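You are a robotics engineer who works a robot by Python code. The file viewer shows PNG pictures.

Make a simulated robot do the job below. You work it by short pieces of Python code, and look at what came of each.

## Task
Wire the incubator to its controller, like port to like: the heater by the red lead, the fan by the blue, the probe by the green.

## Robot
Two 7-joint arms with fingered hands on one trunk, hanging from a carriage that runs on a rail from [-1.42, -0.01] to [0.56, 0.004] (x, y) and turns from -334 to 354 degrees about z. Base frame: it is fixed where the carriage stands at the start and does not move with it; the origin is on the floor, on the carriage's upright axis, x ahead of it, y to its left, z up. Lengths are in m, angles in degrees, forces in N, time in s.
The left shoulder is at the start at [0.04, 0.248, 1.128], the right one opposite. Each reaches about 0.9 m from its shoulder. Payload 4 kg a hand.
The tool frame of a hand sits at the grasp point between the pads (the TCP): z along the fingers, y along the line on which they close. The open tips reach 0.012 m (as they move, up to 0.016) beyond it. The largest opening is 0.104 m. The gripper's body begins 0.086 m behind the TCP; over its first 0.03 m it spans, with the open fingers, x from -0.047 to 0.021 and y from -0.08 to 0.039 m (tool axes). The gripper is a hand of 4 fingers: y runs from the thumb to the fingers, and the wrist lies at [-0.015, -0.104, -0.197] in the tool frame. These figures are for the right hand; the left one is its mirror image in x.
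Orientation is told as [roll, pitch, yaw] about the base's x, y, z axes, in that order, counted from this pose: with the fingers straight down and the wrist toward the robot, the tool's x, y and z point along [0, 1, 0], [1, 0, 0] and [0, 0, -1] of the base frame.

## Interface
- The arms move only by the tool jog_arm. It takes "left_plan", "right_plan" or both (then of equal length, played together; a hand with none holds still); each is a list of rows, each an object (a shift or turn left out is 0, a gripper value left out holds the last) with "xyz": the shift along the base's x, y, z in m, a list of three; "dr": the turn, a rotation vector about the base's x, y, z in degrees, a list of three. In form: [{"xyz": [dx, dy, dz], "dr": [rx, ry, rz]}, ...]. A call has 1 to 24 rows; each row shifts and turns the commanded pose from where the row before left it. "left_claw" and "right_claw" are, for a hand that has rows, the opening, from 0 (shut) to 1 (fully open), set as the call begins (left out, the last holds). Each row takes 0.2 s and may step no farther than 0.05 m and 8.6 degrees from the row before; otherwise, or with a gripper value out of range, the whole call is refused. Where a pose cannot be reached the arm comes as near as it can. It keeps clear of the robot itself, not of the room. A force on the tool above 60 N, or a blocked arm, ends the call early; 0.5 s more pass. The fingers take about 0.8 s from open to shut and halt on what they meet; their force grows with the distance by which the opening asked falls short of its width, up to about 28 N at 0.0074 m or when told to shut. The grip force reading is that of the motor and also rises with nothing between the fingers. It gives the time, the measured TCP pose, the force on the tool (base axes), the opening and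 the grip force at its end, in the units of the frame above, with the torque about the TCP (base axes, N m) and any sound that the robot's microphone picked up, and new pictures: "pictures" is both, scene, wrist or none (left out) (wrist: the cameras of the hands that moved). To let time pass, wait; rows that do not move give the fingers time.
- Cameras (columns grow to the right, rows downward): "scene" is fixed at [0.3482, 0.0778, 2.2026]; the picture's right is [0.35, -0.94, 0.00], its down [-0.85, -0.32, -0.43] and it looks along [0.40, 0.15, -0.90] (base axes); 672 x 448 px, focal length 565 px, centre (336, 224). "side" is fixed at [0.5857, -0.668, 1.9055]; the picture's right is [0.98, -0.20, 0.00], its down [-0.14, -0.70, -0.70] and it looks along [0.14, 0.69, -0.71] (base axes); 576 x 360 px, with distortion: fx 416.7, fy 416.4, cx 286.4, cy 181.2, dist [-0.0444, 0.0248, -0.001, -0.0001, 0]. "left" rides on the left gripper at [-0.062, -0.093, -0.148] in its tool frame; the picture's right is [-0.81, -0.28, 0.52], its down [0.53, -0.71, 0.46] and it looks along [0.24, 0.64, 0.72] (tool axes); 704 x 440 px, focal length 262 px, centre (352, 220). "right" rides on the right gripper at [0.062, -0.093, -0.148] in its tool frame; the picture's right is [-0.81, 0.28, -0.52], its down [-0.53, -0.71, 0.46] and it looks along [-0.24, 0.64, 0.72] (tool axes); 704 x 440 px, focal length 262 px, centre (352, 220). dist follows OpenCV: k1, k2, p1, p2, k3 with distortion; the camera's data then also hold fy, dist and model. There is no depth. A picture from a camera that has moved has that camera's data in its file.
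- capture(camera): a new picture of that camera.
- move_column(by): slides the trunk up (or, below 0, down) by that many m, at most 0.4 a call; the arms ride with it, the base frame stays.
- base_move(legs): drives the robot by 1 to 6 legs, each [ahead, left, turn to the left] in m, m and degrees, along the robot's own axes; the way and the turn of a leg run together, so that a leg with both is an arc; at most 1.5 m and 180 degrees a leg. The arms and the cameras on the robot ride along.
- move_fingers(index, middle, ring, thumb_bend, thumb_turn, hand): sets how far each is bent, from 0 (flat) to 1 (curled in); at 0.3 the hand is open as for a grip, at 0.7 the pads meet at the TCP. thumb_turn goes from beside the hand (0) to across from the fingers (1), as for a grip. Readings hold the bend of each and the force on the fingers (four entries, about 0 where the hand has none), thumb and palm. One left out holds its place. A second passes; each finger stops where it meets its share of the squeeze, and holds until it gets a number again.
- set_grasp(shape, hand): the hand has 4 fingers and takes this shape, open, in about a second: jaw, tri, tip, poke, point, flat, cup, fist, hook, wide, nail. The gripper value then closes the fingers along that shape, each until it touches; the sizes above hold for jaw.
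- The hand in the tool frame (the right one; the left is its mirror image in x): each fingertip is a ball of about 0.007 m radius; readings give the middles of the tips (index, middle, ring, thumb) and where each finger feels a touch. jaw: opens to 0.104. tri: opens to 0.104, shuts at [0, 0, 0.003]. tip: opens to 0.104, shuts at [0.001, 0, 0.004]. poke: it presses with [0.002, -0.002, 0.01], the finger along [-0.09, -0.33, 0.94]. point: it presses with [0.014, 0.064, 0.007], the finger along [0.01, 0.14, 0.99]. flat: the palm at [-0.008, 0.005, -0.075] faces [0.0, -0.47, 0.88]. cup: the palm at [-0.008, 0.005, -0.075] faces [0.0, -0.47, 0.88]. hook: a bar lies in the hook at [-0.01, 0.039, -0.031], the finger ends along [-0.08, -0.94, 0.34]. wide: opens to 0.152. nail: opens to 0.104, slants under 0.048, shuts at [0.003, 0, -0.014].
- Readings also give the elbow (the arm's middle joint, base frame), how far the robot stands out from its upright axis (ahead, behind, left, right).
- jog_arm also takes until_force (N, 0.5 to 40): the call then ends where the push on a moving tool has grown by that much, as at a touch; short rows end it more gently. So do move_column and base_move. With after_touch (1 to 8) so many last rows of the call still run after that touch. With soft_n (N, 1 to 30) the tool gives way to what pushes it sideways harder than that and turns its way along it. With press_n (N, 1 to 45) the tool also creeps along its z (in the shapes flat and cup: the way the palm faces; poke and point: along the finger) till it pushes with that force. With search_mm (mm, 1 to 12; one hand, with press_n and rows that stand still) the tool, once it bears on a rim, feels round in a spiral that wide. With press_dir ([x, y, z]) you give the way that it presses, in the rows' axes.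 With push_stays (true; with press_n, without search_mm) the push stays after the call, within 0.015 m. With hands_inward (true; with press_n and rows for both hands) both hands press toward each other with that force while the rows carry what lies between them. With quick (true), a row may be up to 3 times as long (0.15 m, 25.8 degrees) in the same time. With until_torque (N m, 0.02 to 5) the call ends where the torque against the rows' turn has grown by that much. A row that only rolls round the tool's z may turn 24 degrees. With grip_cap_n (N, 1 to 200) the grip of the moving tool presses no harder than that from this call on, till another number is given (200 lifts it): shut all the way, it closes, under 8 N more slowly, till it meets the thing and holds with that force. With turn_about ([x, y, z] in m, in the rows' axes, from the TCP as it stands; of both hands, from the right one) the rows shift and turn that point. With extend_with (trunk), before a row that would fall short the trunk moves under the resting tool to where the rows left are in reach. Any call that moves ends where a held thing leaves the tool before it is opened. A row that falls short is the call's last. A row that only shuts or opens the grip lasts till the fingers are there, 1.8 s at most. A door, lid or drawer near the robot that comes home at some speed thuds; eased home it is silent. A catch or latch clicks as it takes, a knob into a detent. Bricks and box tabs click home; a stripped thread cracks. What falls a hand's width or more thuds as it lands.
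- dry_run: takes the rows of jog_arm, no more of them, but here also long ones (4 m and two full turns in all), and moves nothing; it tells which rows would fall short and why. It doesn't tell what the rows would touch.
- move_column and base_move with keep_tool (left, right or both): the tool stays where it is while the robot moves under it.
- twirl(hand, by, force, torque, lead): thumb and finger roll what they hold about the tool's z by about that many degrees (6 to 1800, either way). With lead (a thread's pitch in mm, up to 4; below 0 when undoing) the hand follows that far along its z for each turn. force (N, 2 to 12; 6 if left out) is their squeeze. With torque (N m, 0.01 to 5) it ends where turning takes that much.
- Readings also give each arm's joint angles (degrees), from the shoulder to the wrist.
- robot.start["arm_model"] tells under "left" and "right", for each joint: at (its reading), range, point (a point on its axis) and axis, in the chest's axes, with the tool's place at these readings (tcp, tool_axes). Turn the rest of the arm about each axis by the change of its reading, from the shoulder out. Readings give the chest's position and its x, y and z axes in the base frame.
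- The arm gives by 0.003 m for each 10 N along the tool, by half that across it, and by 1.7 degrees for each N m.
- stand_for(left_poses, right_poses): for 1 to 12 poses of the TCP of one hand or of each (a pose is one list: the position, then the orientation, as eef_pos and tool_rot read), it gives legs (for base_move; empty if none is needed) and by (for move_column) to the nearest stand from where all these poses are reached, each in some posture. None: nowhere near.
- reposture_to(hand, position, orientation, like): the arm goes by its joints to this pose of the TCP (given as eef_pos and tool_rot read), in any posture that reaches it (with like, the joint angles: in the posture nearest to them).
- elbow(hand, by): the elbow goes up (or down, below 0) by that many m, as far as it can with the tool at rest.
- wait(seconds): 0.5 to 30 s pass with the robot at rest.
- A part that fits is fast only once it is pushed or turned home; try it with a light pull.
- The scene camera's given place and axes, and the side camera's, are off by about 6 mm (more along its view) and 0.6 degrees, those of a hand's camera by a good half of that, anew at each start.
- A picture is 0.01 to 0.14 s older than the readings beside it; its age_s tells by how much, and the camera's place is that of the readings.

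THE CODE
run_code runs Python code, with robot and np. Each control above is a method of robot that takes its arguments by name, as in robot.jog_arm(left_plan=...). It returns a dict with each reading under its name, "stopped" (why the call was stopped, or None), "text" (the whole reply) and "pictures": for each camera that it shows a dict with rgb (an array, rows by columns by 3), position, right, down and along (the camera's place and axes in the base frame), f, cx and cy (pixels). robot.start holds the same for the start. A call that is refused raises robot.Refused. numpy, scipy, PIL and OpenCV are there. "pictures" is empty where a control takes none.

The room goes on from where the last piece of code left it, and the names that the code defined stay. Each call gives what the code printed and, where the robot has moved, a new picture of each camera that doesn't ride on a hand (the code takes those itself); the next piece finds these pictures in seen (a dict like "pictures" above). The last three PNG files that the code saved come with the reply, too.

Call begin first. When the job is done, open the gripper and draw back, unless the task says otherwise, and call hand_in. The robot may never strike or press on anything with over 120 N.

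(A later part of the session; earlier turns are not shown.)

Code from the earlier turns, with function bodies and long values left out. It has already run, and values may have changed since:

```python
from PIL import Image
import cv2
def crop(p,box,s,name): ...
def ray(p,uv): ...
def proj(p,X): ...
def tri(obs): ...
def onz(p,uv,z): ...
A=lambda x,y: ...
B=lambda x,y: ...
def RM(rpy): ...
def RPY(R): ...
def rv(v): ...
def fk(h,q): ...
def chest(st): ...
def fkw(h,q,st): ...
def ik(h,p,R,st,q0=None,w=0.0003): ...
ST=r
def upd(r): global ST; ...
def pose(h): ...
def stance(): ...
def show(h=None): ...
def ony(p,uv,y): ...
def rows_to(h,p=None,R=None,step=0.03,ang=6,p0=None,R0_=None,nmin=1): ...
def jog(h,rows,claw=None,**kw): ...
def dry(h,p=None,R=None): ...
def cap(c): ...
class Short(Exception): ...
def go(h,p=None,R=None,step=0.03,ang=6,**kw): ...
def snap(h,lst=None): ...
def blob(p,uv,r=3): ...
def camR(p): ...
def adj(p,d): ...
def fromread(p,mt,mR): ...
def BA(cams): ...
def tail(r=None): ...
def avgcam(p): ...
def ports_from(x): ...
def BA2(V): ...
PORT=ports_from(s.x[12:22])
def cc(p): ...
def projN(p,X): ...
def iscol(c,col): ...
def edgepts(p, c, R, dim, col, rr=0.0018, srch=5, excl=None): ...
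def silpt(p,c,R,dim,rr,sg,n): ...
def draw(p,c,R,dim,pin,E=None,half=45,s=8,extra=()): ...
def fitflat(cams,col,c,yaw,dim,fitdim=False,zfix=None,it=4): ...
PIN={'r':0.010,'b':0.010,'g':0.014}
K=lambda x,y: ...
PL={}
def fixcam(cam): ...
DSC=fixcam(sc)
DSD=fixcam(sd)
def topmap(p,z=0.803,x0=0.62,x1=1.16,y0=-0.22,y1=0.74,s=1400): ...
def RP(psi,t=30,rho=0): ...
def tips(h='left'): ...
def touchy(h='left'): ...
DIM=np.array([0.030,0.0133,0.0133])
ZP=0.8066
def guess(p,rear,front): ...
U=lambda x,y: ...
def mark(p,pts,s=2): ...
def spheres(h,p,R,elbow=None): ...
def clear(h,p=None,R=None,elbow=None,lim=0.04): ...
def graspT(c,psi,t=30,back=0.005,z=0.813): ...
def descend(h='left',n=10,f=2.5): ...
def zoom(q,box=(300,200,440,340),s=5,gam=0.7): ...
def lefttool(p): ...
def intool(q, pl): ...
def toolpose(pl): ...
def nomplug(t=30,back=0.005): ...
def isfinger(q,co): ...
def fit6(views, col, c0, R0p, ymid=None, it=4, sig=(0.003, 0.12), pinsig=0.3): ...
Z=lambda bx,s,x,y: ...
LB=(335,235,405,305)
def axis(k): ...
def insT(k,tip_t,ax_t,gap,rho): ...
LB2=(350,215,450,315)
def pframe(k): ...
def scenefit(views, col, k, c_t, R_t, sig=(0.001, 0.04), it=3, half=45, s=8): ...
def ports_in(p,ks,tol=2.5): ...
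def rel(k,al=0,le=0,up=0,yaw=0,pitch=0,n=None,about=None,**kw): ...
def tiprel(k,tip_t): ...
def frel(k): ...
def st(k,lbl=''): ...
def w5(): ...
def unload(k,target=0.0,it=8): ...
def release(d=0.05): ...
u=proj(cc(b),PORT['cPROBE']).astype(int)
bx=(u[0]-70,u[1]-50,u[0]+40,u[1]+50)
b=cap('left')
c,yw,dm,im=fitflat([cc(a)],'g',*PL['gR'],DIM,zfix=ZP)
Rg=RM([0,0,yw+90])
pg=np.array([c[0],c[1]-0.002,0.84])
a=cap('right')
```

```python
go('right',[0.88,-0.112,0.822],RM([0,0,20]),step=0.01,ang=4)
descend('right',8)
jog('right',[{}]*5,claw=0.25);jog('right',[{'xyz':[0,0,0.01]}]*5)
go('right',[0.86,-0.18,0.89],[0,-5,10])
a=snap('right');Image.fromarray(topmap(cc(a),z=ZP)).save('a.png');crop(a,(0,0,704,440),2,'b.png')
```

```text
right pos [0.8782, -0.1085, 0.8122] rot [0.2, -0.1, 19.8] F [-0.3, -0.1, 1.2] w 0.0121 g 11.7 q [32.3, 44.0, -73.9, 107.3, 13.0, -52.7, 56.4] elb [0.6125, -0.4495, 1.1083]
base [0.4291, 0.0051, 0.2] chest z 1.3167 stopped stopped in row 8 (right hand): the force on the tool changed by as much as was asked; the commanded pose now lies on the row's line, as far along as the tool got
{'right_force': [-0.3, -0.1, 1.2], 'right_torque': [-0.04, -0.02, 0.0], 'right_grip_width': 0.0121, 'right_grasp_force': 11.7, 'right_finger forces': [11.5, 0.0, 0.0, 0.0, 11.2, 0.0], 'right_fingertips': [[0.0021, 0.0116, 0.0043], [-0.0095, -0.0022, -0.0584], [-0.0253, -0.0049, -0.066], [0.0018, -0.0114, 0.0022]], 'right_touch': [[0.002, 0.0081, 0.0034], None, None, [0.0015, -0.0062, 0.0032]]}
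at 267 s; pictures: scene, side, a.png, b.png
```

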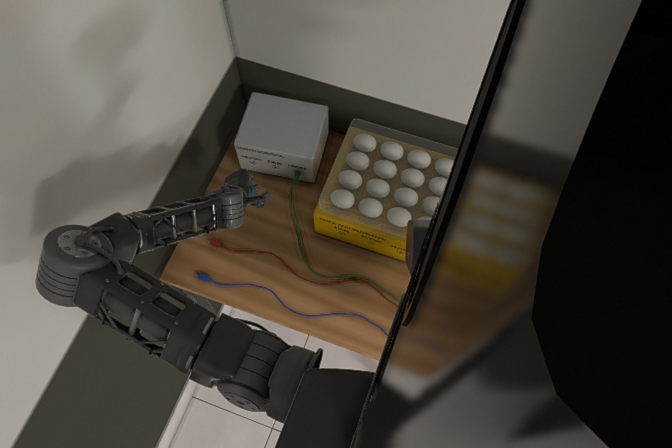

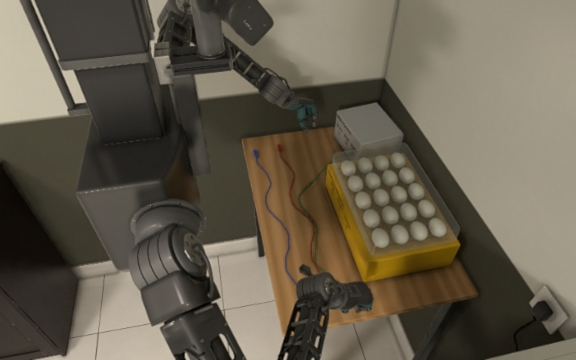

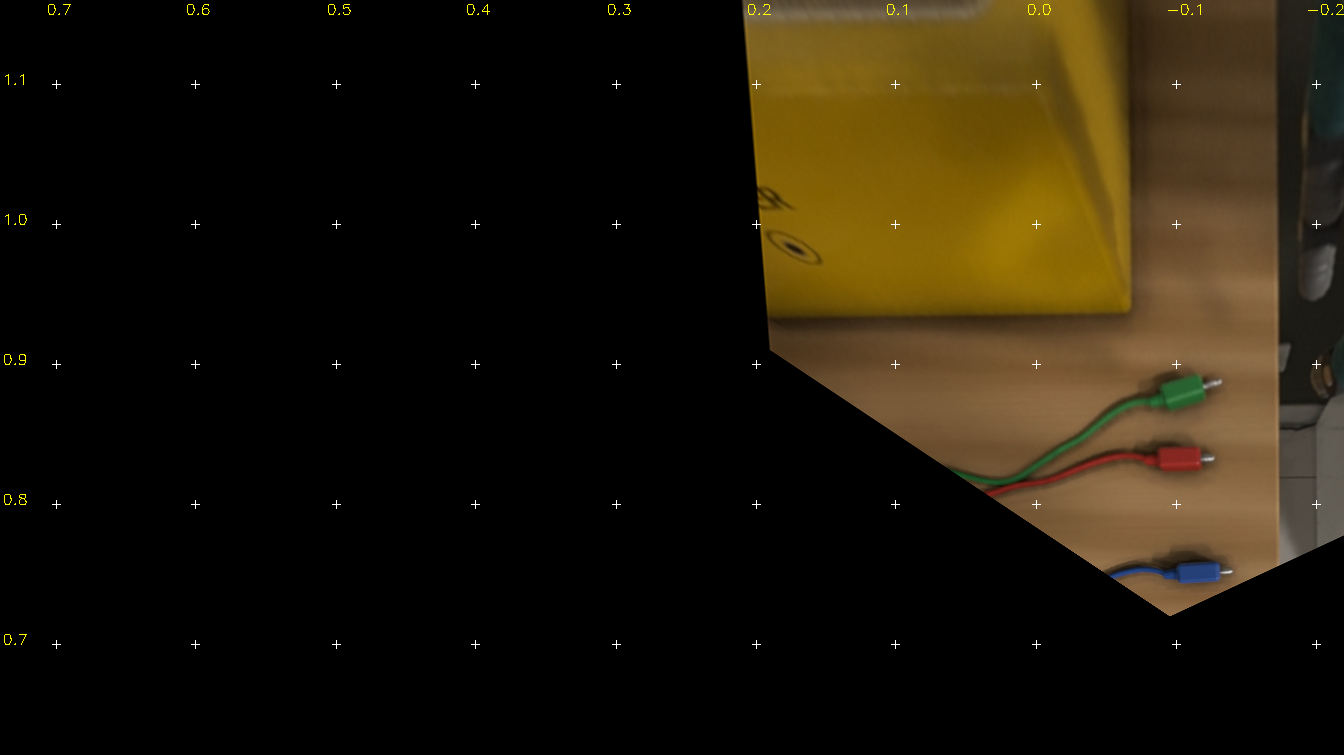

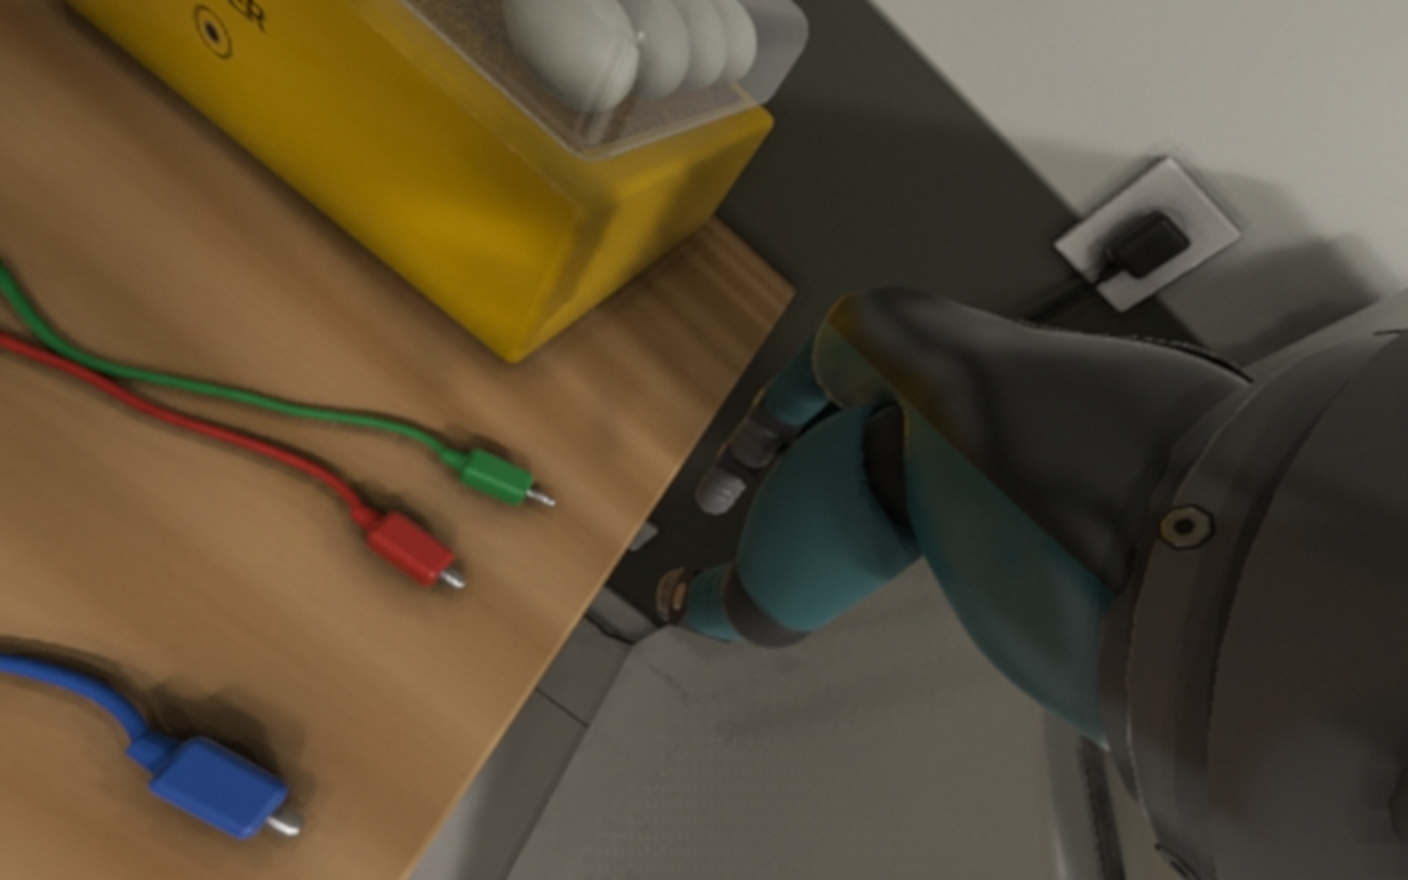

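```python
q=cc(a);c,yw=guess(q,(232,233),(263,246))
c,yw,dm,im=fitflat([q],'g',c,yw,DIM,zfix=ZP);print(c,yw);PL['gR']=(c,yw)
for col in 'rb':
    c_,y_,dm,im=fitflat([q],col,*PL[col+'R'],DIM,zfix=ZP);print(col,c_,y_);PL[col+'R']=(c_,y_)
go('right',[0.85,-0.29,0.91],[0,-20,15]);show('right');print(clear('right'))
gp,gR=graspT(c,yw,back=0.004);print(gp,clear('left',gp,gR,[0.58,0.33,1.03]))
go('left',[0.85,0.30,0.93],RP(-70));go('left',[0.85,0.05,0.90],gR);show('left');print(clear('left'))
go('left',gp+[-0.005,0,0.06],gR,until_force=3);show('left');print(clear('left'))
b=snap('left');c2_,yw2,dm,im=fitflat([cc(b)],'g',c,yw,DIM,zfix=ZP);print(c2_,yw2)
Image.fromarray(im[0]).save('a.png');crop(b,(0,0,704,440),2,'b.png')
```

```text
[ 0.8799 -0.1044  0.8065] -73.74422205402388
r [ 0.8323 -0.1021  0.8065] -88.44256458380757
b [ 0.7511 -0.1157  0.8066] -86.31776841909456
right pos [0.8513, -0.2885, 0.9113] rot [0.4, -19.9, 14.4] F [0.3, 0.5, 0.0] w 0.0247 g 0.2 q [13.8, 83.0, -61.1, 127.4, -23.8, -32.3, 96.4] elb [0.4998, -0.5651, 1.2538]
base [0.4292, 0.005, 0.2] chest z 1.3164 stopped None
[]
[ 0.8794 -0.0988  0.813 ] []
left pos [0.854, 0.05, 0.9001] rot [-30.0, 0.0, 16.3] F [0.7, 0.1, -0.5] w 0.0275 g 0.1 q [7.9, 35.6, -51.0, 122.5, -3.9, -63.3, 90.9] elb [0.5289, 0.416, 1.0435]
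base [0.4291, 0.0051, 0.2] chest z 1.3165 stopped None
[]
left pos [0.8736, -0.0989, 0.8706] rot [-30.1, 0.0, 16.3] F [0.9, 0.1, -0.4] w 0.0275 g 0.1 q [14.6, 10.4, -59.6, 101.1, -15.3, -66.3, 92.5] elb [0.5654, 0.281, 1.0012]
base [0.4291, 0.0051, 0.2] chest z 1.3164 stopped None
[]
[ 0.8807 -0.1043  0.8066] -75.51355886204922
at 280 s; pictures: scene, side, a.png, b.png
```

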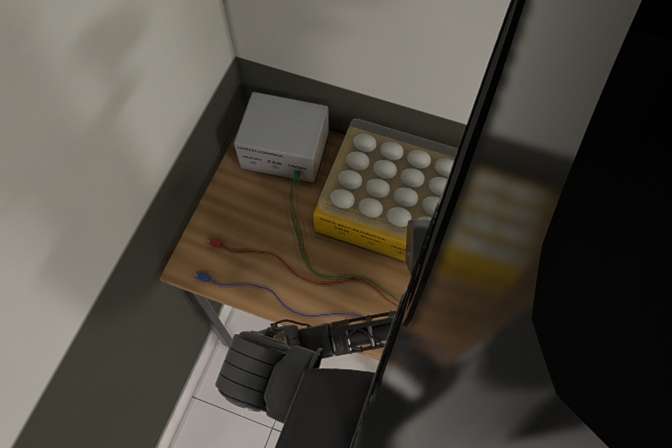

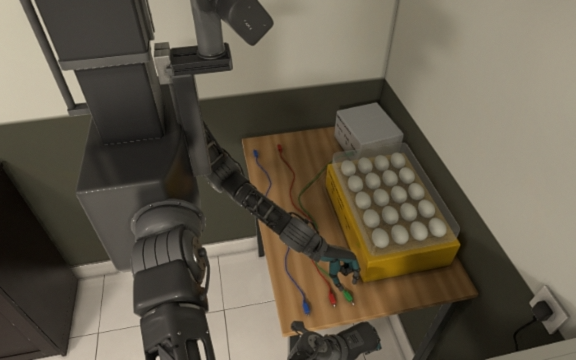

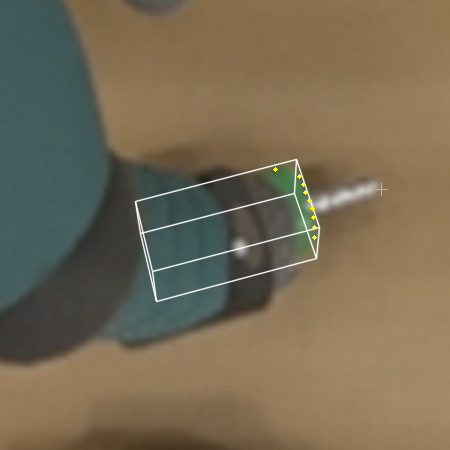

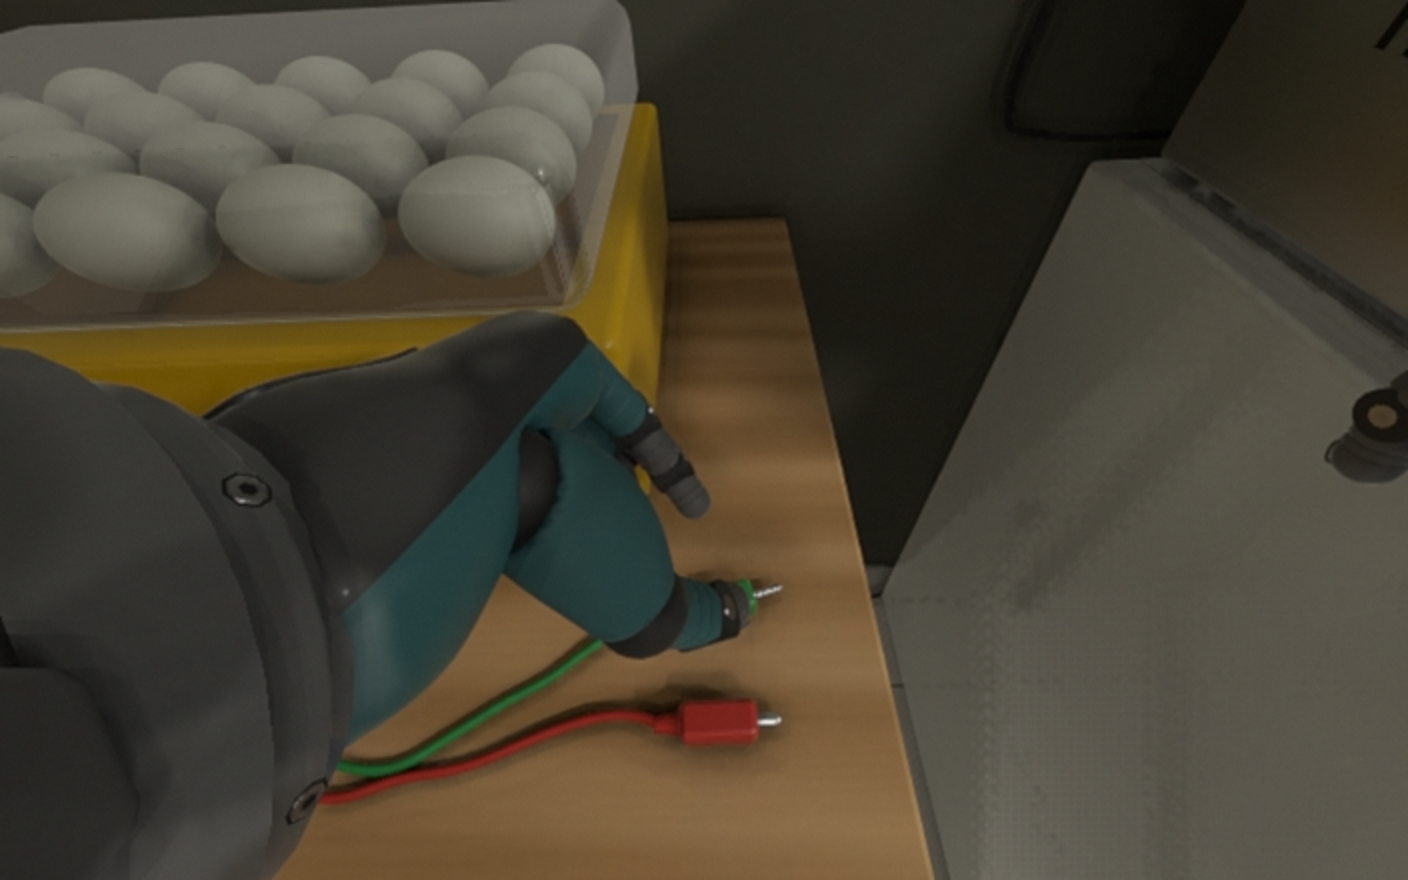

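```python
def pick(c,yw,back=0.004):
    gp,gR=graspT(c,yw,back=back)
    go('left',gp+[0,0,0.03],gR,until_force=3);go('left',gp+[0,0,0.012],gR,until_force=3);print(clear('left'))
    assert not ST['stopped']
    descend()
    assert abs(pose('left')[0][2]-0.8128)<0.0025
    jog('left',[{}]*7,claw=0,grip_cap_n=26);touchy()
    g0=cap('left')
    jog('left',[{'xyz':[0,0,0.006]}]*4+[{}]*2);show('left');touchy();tail()
    g1=cap('left')
    Image.fromarray(np.hstack([zoom(g0,LB,10),zoom(g1,LB,10)])).save('a.png');return g0,g1
G0,G1=pick((c+c2_)/2,-74.3)
```

```text
[]
left pos [0.8807, -0.0998, 0.8134] rot [-29.9, 0.0, 15.8] F [0.3, 0.7, 0.3] w 0.0302 g 0.0 q [14.0, 9.4, -60.3, 91.1, -17.8, -57.4, 95.8] elb [0.5608, 0.278, 1.0044]
base [0.4291, 0.0051, 0.2] chest z 1.3163 stopped stopped in row 9 (left hand): the force on the tool changed by as much as was asked; the commanded pose now lies on the row's line, as far along as the tool got
{'left_force': [0.3, 0.7, 0.3], 'left_torque': [-0.04, -0.01, 0.01], 'left_grip_width': 0.0302, 'left_grasp_force': 0.0, 'left_finger forces': [0.1, 0.0, 0.0, 0.1, 0.1, 0.0], 'left_fingertips': [[0.0, 0.0213, 0.0038], [0.0086, -0.0038, -0.0469], [0.0254, -0.0076, -0.0557], [-0.0003, -0.0219, 0.003]]}
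{'left_force': [0.2, -0.7, -0.2], 'left_mean force': [-0.11, 0.05, 0.11], 'left_torque': [0.01, -0.02, 0.02], 'left_grip_width': 0.0081, 'left_grasp_force': 25.8, 'left_finger forces': [24.1, 0.1, 0.0, 0.1, 24.0, 0.0], 'left_fingertips': [[-0.0013, 0.0098, 0.0041], [0.0078, -0.003, -0.0569], [0.0251, -0.0045, -0.0656], [-0.0005, -0.0119, 0.0023]], 'left_touch': [[-0.0009, 0.0059, 0.0046], None, None, [0.0003, -0.0077, 0.0023]]}
left pos [0.8799, -0.0998, 0.8376] rot [-29.9, 0.0, 15.8] F [0.24, 0.31, 0.23] w 0.0081 g 26.0 q [14.3, 9.7, -59.6, 95.0, -16.4, -60.7, 93.7] elb [0.5631, 0.2791, 1.0103]
base [0.4291, 0.0051, 0.2] chest z 1.3164 stopped None
{'left_force': [-0.1, 0.1, -1.0], 'left_mean force': [0.24, 0.31, 0.23], 'left_torque': [0.0, -0.02, -0.03], 'left_grip_width': 0.0081, 'left_grasp_force': 26.0, 'left_finger forces': [24.1, 0.0, 0.0, 0.0, 24.1, 0.0], 'left_fingertips': [[-0.0013, 0.0098, 0.0041], [0.0082, -0.002, -0.0579], [0.0245, -0.0039, -0.0649], [-0.0005, -0.0119, 0.0023]], 'left_touch': [[-0.0008, 0.0061, 0.0043], None, None, [0.0, -0.0086, 0.0022]]}
left joints allow a turn about the tool's z of: [360.0, -40.0]
at 289 s; pictures: scene, side, a.png
```

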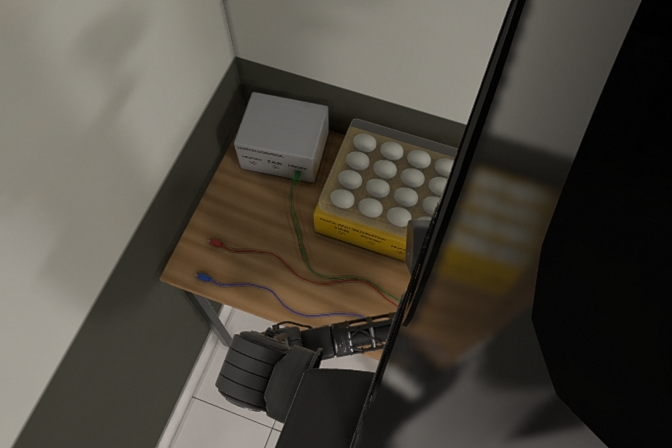

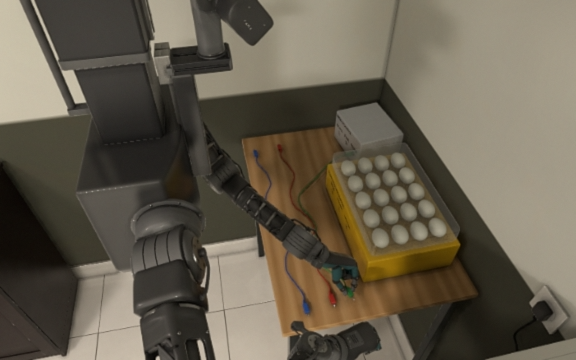

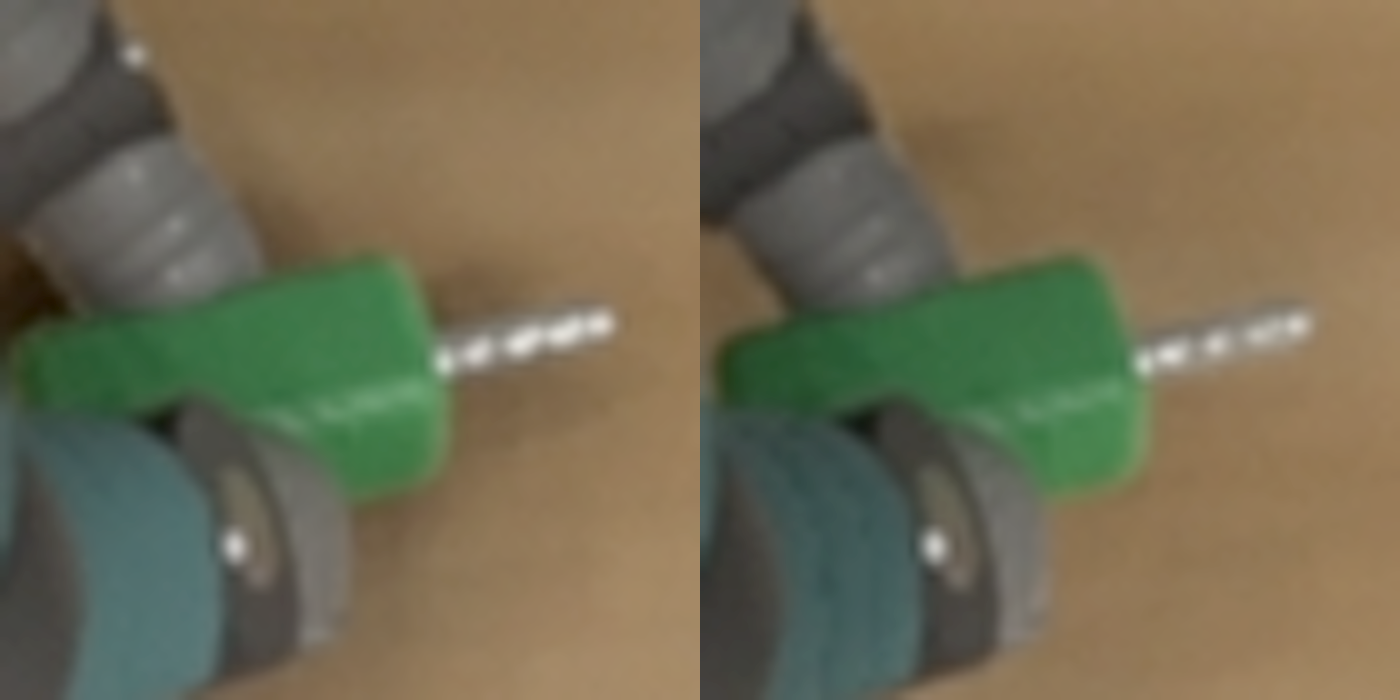

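```python
def ymid():
    t=ST['left_touch'];return (t[0][1]+t[3][1])/2
c0,Rn=nomplug(back=0.004)
vl=(lefttool(G1),Z(LB,10,613,320),Z(LB,10,470,350),isfinger)
ch,Rh,im=fit6([vl],'g',c0,Rn,ymid=ymid(),sig=(0.003,np.array([0.2,0.02,0.1])))
tip_t=ch+Rh[:,0]*(0.015+PIN['g']);ax_t=Rh[:,0];k='iPROBE'
go('left',[0.86,-0.07,0.88],RP(-65),step=0.015,ang=4)
go('left',[0.85,0.06,0.89],RP(-35,30,8),step=0.015,ang=4);touchy()
p,R=insT(k,tip_t,ax_t,0.03,15)
go('left',p+[0,0,0.02],R,step=0.015,ang=4);show('left');touchy()
b=snap('left');crop(b,(0,0,704,440),2,'b.png');Image.fromarray(topmap(adj(cap('side'),DSD))).save('c.png')
```

```text
dc(mm, along/side/up) [-1.4851 -0.3596  0.4994] roll,pitch(down+),yaw [10.6641  0.1321 -2.1532] tip rel nominal [27.994  -1.4552  0.329 ] offs []
{'left_force': [1.3, 0.3, 0.3], 'left_torque': [-0.01, -0.03, 0.05], 'left_grip_width': 0.0081, 'left_grasp_force': 25.7, 'left_finger forces': [24.1, 0.1, 0.0, 0.1, 24.2, 0.1], 'left_fingertips': [[-0.0013, 0.0098, 0.0041], [0.0082, -0.002, -0.0579], [0.0245, -0.0039, -0.0649], [-0.0005, -0.0119, 0.0023]], 'left_touch': [[-0.0008, 0.0062, 0.0039], None, None, [-0.0002, -0.0086, 0.0031]]}
left pos [0.8731, 0.1969, 0.8716] rot [-29.8, 15.2, 93.0] F [0.6, 0.3, -0.3] w 0.0082 g 25.6 q [-5.9, 12.0, -26.9, 116.0, -25.5, -96.2, 130.7] elb [0.4622, 0.3034, 0.9971]
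base [0.4291, 0.005, 0.2] chest z 1.3169 stopped None
{'left_force': [0.6, 0.3, -0.3], 'left_torque': [0.02, 0.01, 0.0], 'left_grip_width': 0.0082, 'left_grasp_force': 25.6, 'left_finger forces': [24.4, 0.0, 0.1, 0.0, 24.6, 0.0], 'left_fingertips': [[-0.0013, 0.0098, 0.0041], [0.0082, -0.002, -0.0579], [0.0245, -0.0039, -0.0649], [-0.0005, -0.0119, 0.0023]], 'left_touch': [[-0.0016, 0.005, 0.0036], None, None, [-0.0005, -0.0074, 0.0021]]}
at 295 s; pictures: scene, side, b.png, c.png
```

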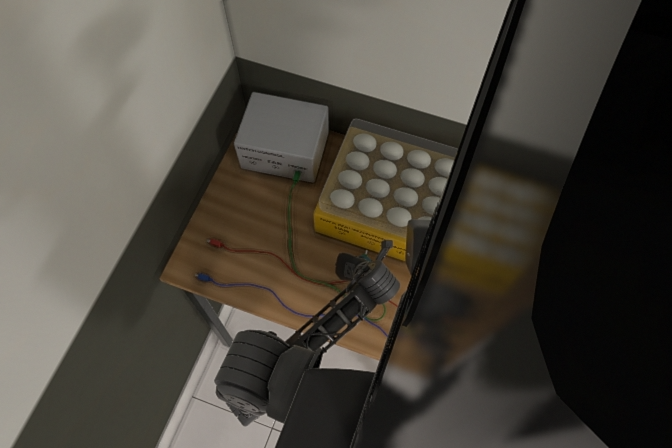

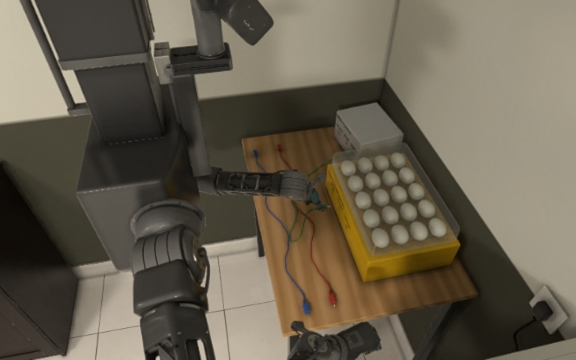

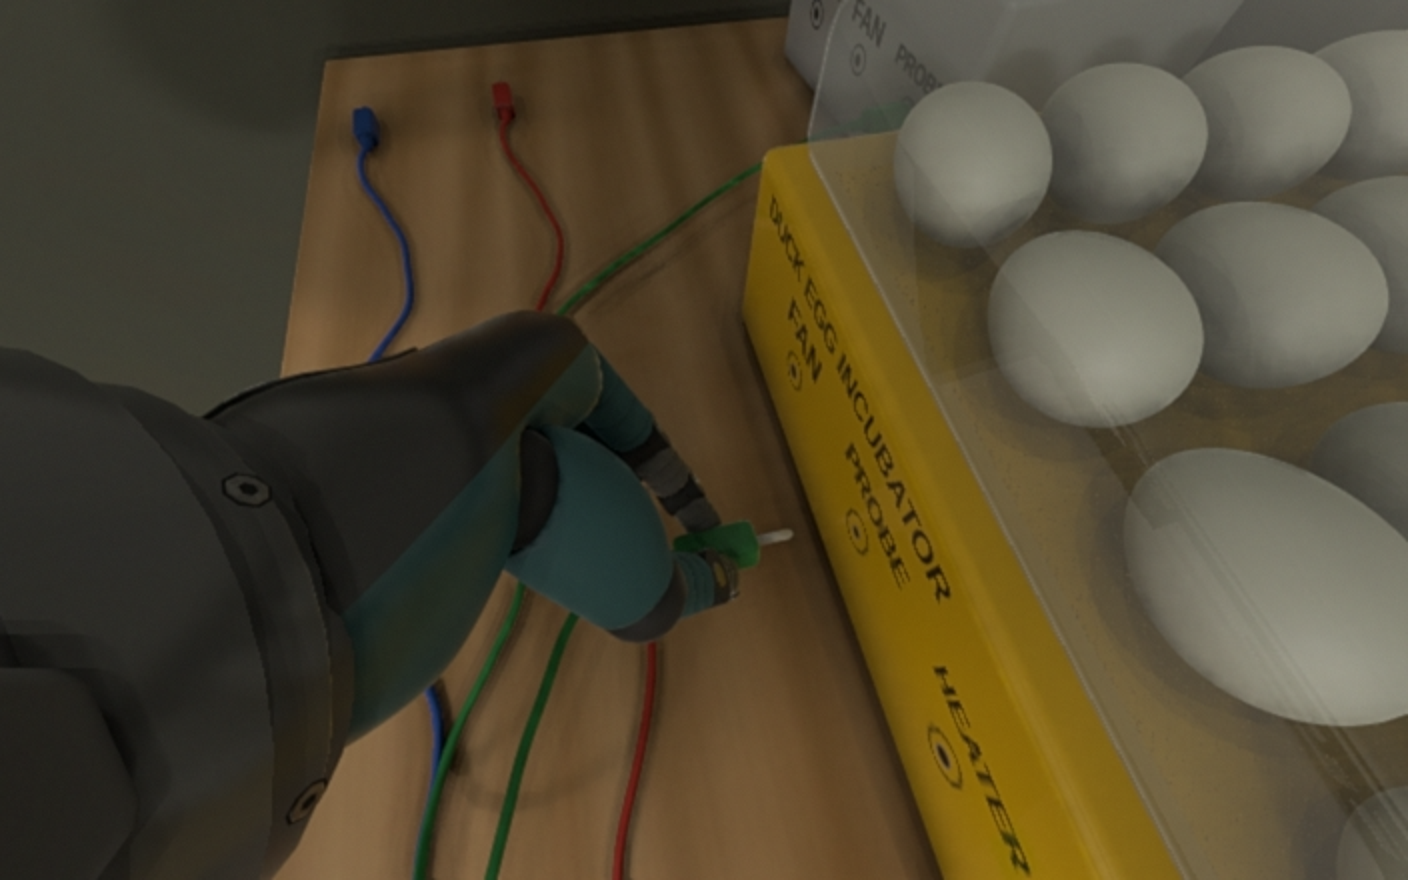

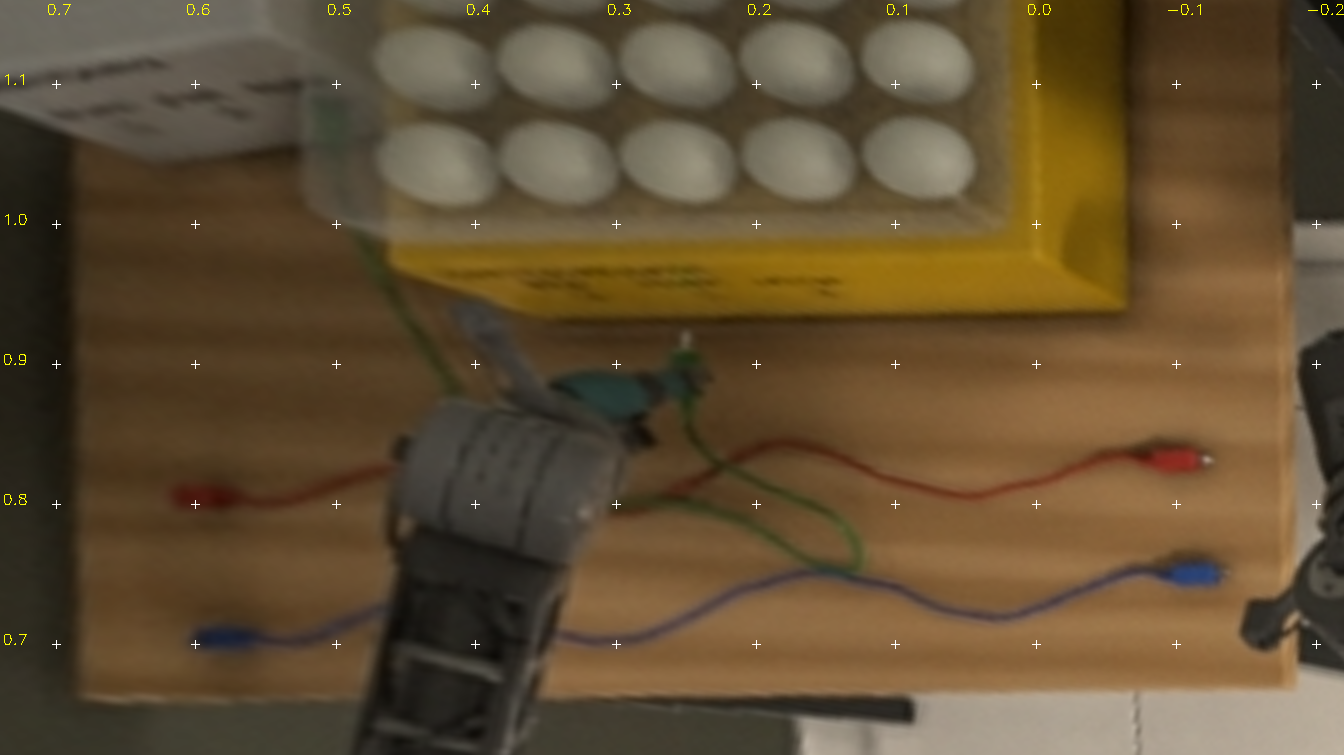

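```python
p,R=insT(k,tip_t,ax_t,0.010,15)
go('left',p,R,step=0.01,until_force=3);show('left');print(clear('left'))
Rr=RM([0,-10,55]);pr_=[0.885,0.03,0.87];print(clear('right',pr_,Rr,[0.65,-0.35,1.15]))
go('right',[0.85,-0.12,0.90],[0,-12,40]);go('right',pr_,Rr,until_force=3);show('right');print(clear('right'))
def look2(k,lb=(350,215,450,315),half=30):
    global a,b,bx
    b=snap('left');a=cap('right')
    u=proj(cc(a),PORT[k]-axis(k)*0.02).astype(int);bx=(int(u[0]-half),int(u[1]-half),int(u[0]+half),int(u[1]+half));print(bx,tiprel(k,tip_t))
    Image.fromarray(np.hstack([zoom(b,lb,7),cv2.resize(zoom(a,bx,12),(720,720))[:700]])).save('a.png')
look2(k);crop(a,(0,0,704,440),2,'b.png')
```

```text
left pos [0.8926, 0.1937, 0.8561] rot [-29.7, 15.1, 93.1] F [0.4, 0.1, -0.8] w 0.0082 g 26.4 q [-2.6, 11.7, -27.6, 110.5, -24.2, -94.2, 132.0] elb [0.4804, 0.302, 0.9928]
base [0.4291, 0.0051, 0.2] chest z 1.3162 stopped None
[]
[('palm', 'lid', 0.035)]
right pos [0.8839, 0.0288, 0.8684] rot [0.1, -9.9, 55.0] F [-0.6, 0.1, -0.9] w 0.0247 g 0.2 q [48.4, 35.1, -85.7, 103.3, 32.1, -34.8, 27.6] elb [0.6813, -0.4083, 1.1305]
base [0.4291, 0.0051, 0.2] chest z 1.3166 stopped None
[('palm', 'lid', 0.036)]
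(288, 109, 348, 169) [-9.7 -0.7  1.4]
at 306 s; pictures: scene, side, a.png, b.png
```

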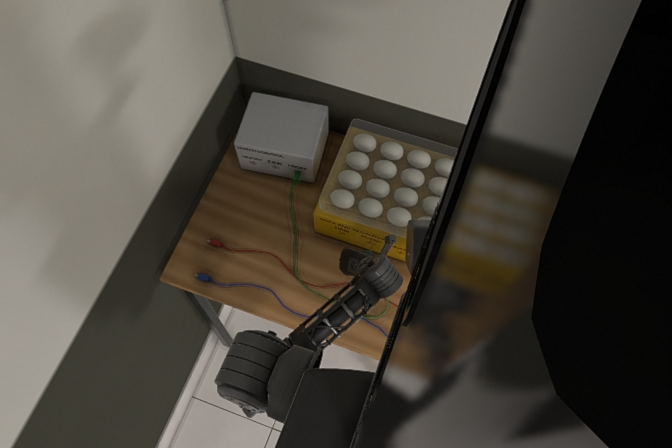

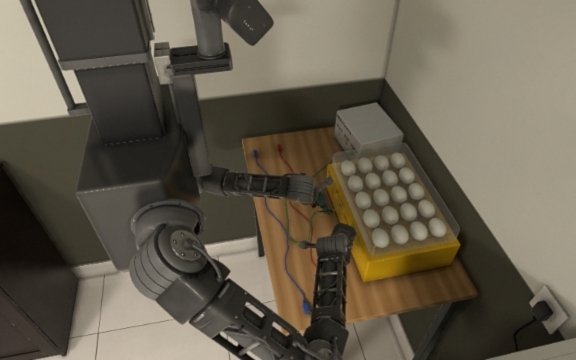

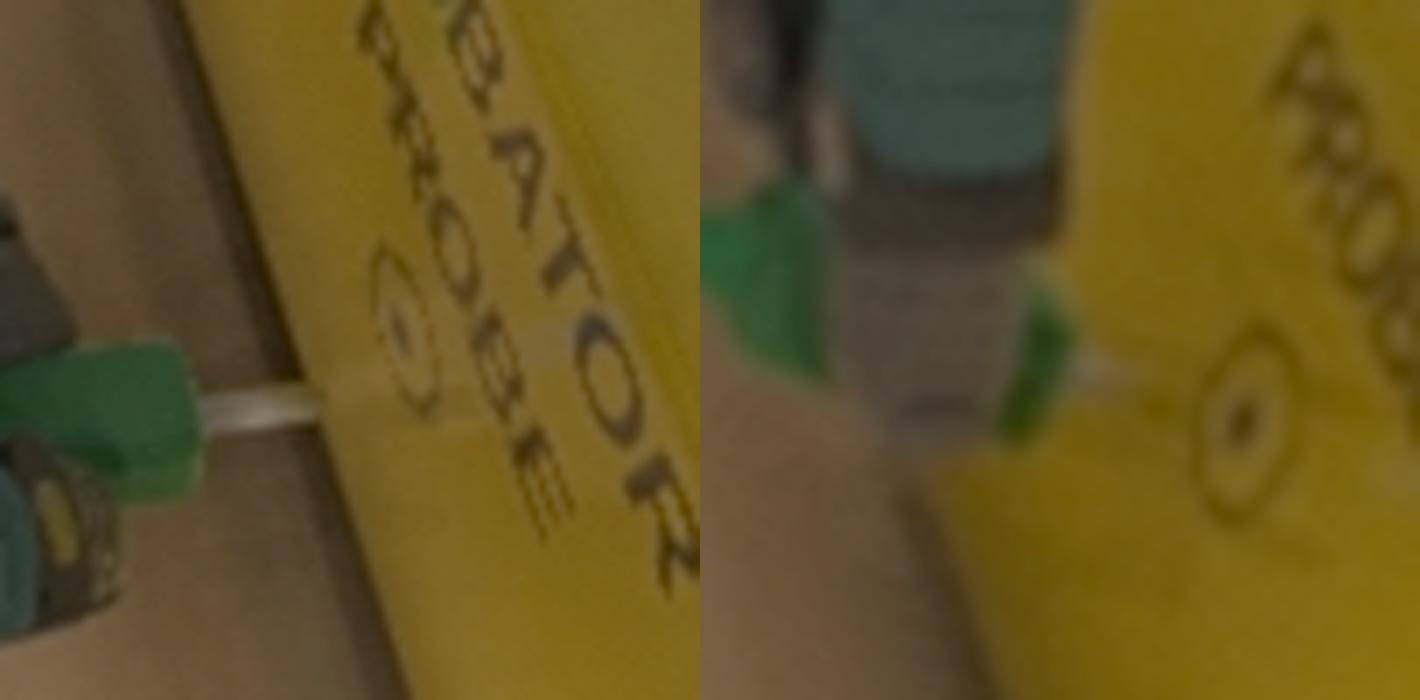

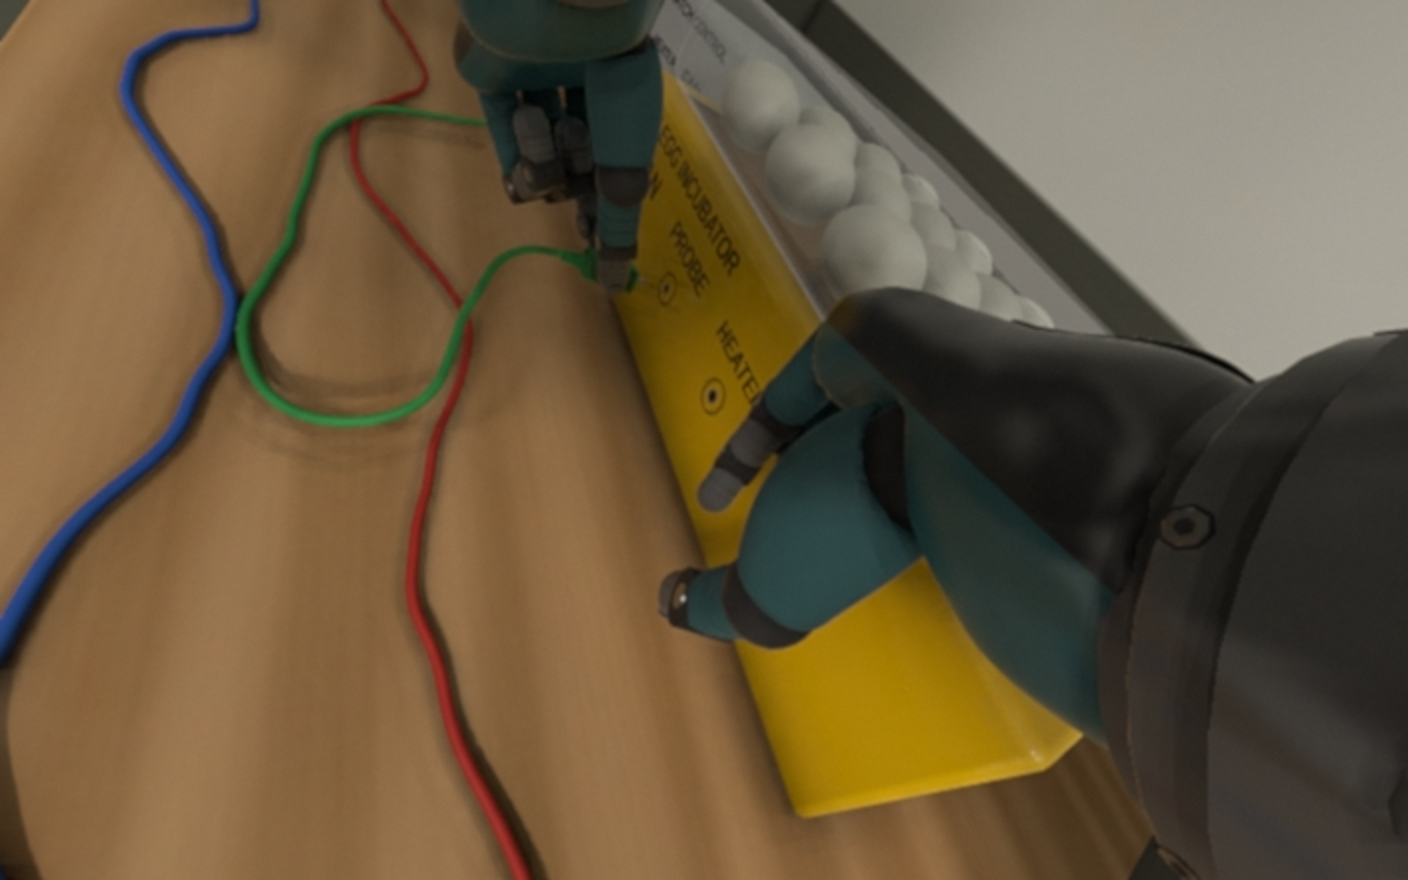

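```python
touchy()
V=[dict(pic=b,pp=[Z(LB2,7,220,414),Z(LB2,7,300,404)],ports=ports_in(b,['iPROBE','iFAN','iHEAT'])),dict(pic=a,pp=[Z(bx,12,390,368),Z(bx,12,440,388)],ports=ports_in(a,['iPROBE','iHEAT']),excl=lambda q,co:isfinger(q,co) or (Z(bx,12,110,0)[0]<q[0]<Z(bx,12,325,0)[0]))]
o,(c2,R2),im=scenefit(V,'g',k,ch,Rh,sig=(0.0015,0.15),it=4);Image.fromarray(im).save('a.png')
w5();b2=cap('left');Image.fromarray(np.hstack([zoom(b,LB,10),zoom(b2,LB,10)])).save('b.png')
```

```text
{'left_force': [0.6, -0.6, 0.7], 'left_mean force': [0.03, 0.21, -0.46], 'left_torque': [0.0, -0.02, 0.0], 'left_grip_width': 0.0089, 'left_grasp_force': 25.8, 'left_finger forces': [24.7, 0.0, 0.0, 0.0, 24.8, 0.1], 'left_fingertips': [[-0.0016, 0.0092, 0.0029], [0.0082, -0.002, -0.0579], [0.0245, -0.0039, -0.0649], [0.0017, -0.0126, 0.0031]], 'left_touch': [[-0.0014, 0.0045, 0.0033], None, None, [0.001, -0.0087, 0.0024]]}
iPROBE [-0.1 -0.9]; iFAN [-0.3 -1.1]; iHEAT [ 0.2 -1.4]; 
iPROBE [-1.  -0.5]; iHEAT [-0.8 -0.2]; 
tip-port mm (along,left,up), axis deg (left,up): [-10.23  -6.5    4.36  -7.69   4.41] +- [0.27 0.31 0.57 0.85 1.64]
 in-hand change [-0.52 -0.74  0.32] [ 6.3 -4.3 -7.9]
at 306 s; pictures: scene, side, a.png, b.png
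```

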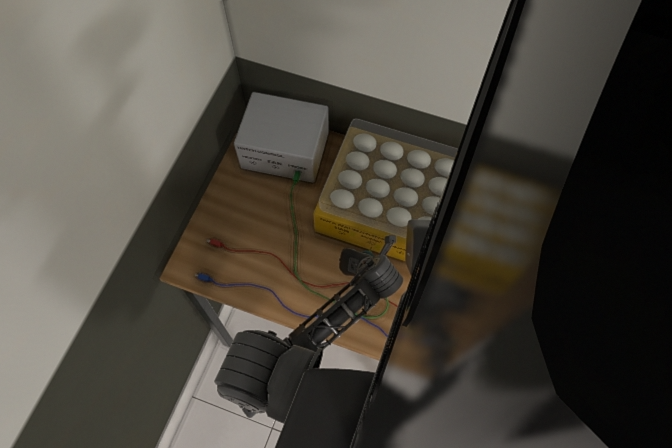

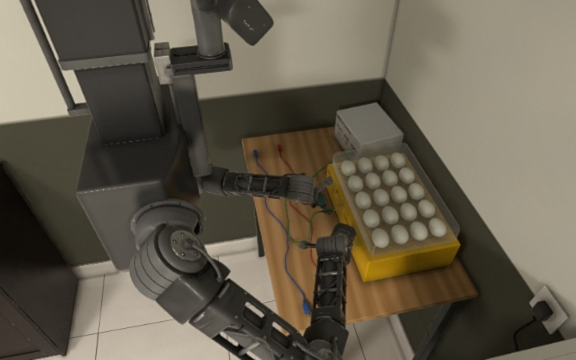

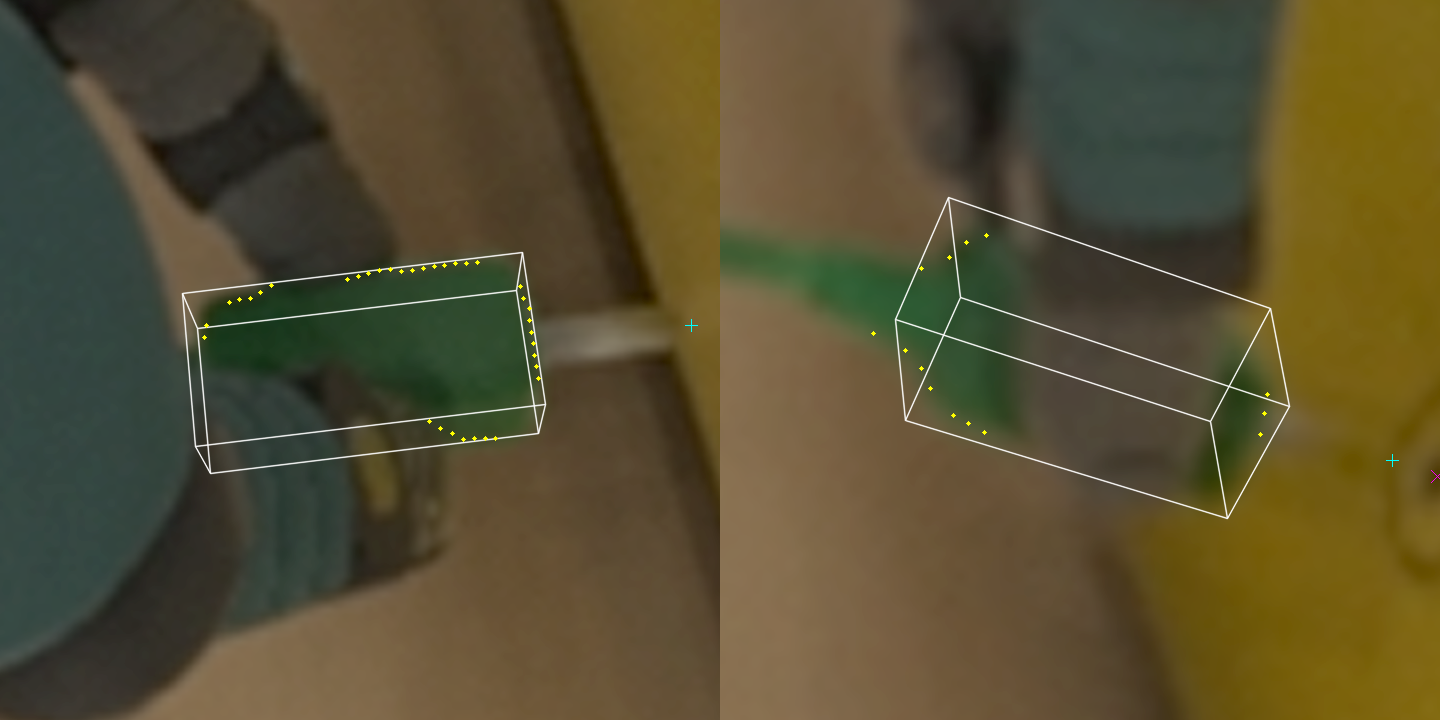

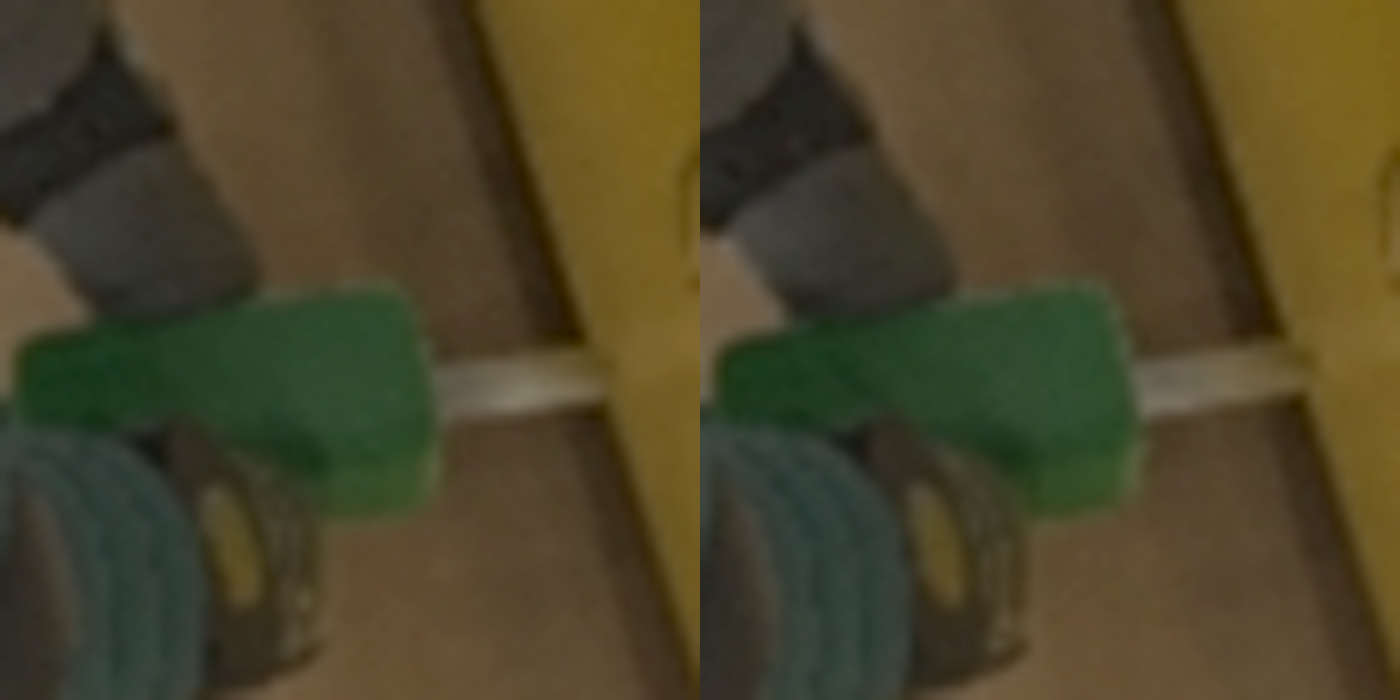

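```python
def correct(o,gap=None):
    global ch,Rh,tip_t,ax_t
    ch,Rh=c2,R2;tip_t=ch+Rh[:,0]*(0.015+PIN[col]);ax_t=Rh[:,0]
    rel(k,le=-o[1],up=-o[2],yaw=-o[3],pitch=o[4],about=tip_t)
    if gap is not None: rel(k,al=-gap-o[0],until_force=2.5)
    show('left');print(clear('left'))
col='g'
correct(o*np.array([1,1,0.9,1,0.8]),gap=6)
look2(k);touchy()
```

```text
left pos [0.8958, 0.1967, 0.8541] rot [-26.6, 14.7, 101.3] F [-0.1, 0.5, 0.8] w 0.0085 g 26.2 q [2.0, 10.8, -28.8, 106.5, -22.4, -101.3, 137.5] elb [0.5055, 0.2972, 0.9958]
base [0.4291, 0.0051, 0.2] chest z 1.3161 stopped None
[]
(288, 109, 348, 169) [-7.   1.5  0.1]
{'left_force': [-1.0, -0.6, -0.4], 'left_mean force': [-0.09, -0.21, -0.26], 'left_torque': [-0.02, 0.01, 0.02], 'left_grip_width': 0.0085, 'left_grasp_force': 25.9, 'left_finger forces': [23.9, 0.0, 0.0, 0.1, 23.9, 0.0], 'left_fingertips': [[-0.0007, 0.0073, 0.0028], [0.0082, -0.002, -0.0579], [0.0245, -0.0039, -0.0649], [-0.0005, -0.0136, 0.0026]], 'left_touch': [[-0.0019, 0.0051, 0.0025], None, None, [-0.0009, -0.0088, 0.003]]}
at 309 s; pictures: scene, side, a.png
```

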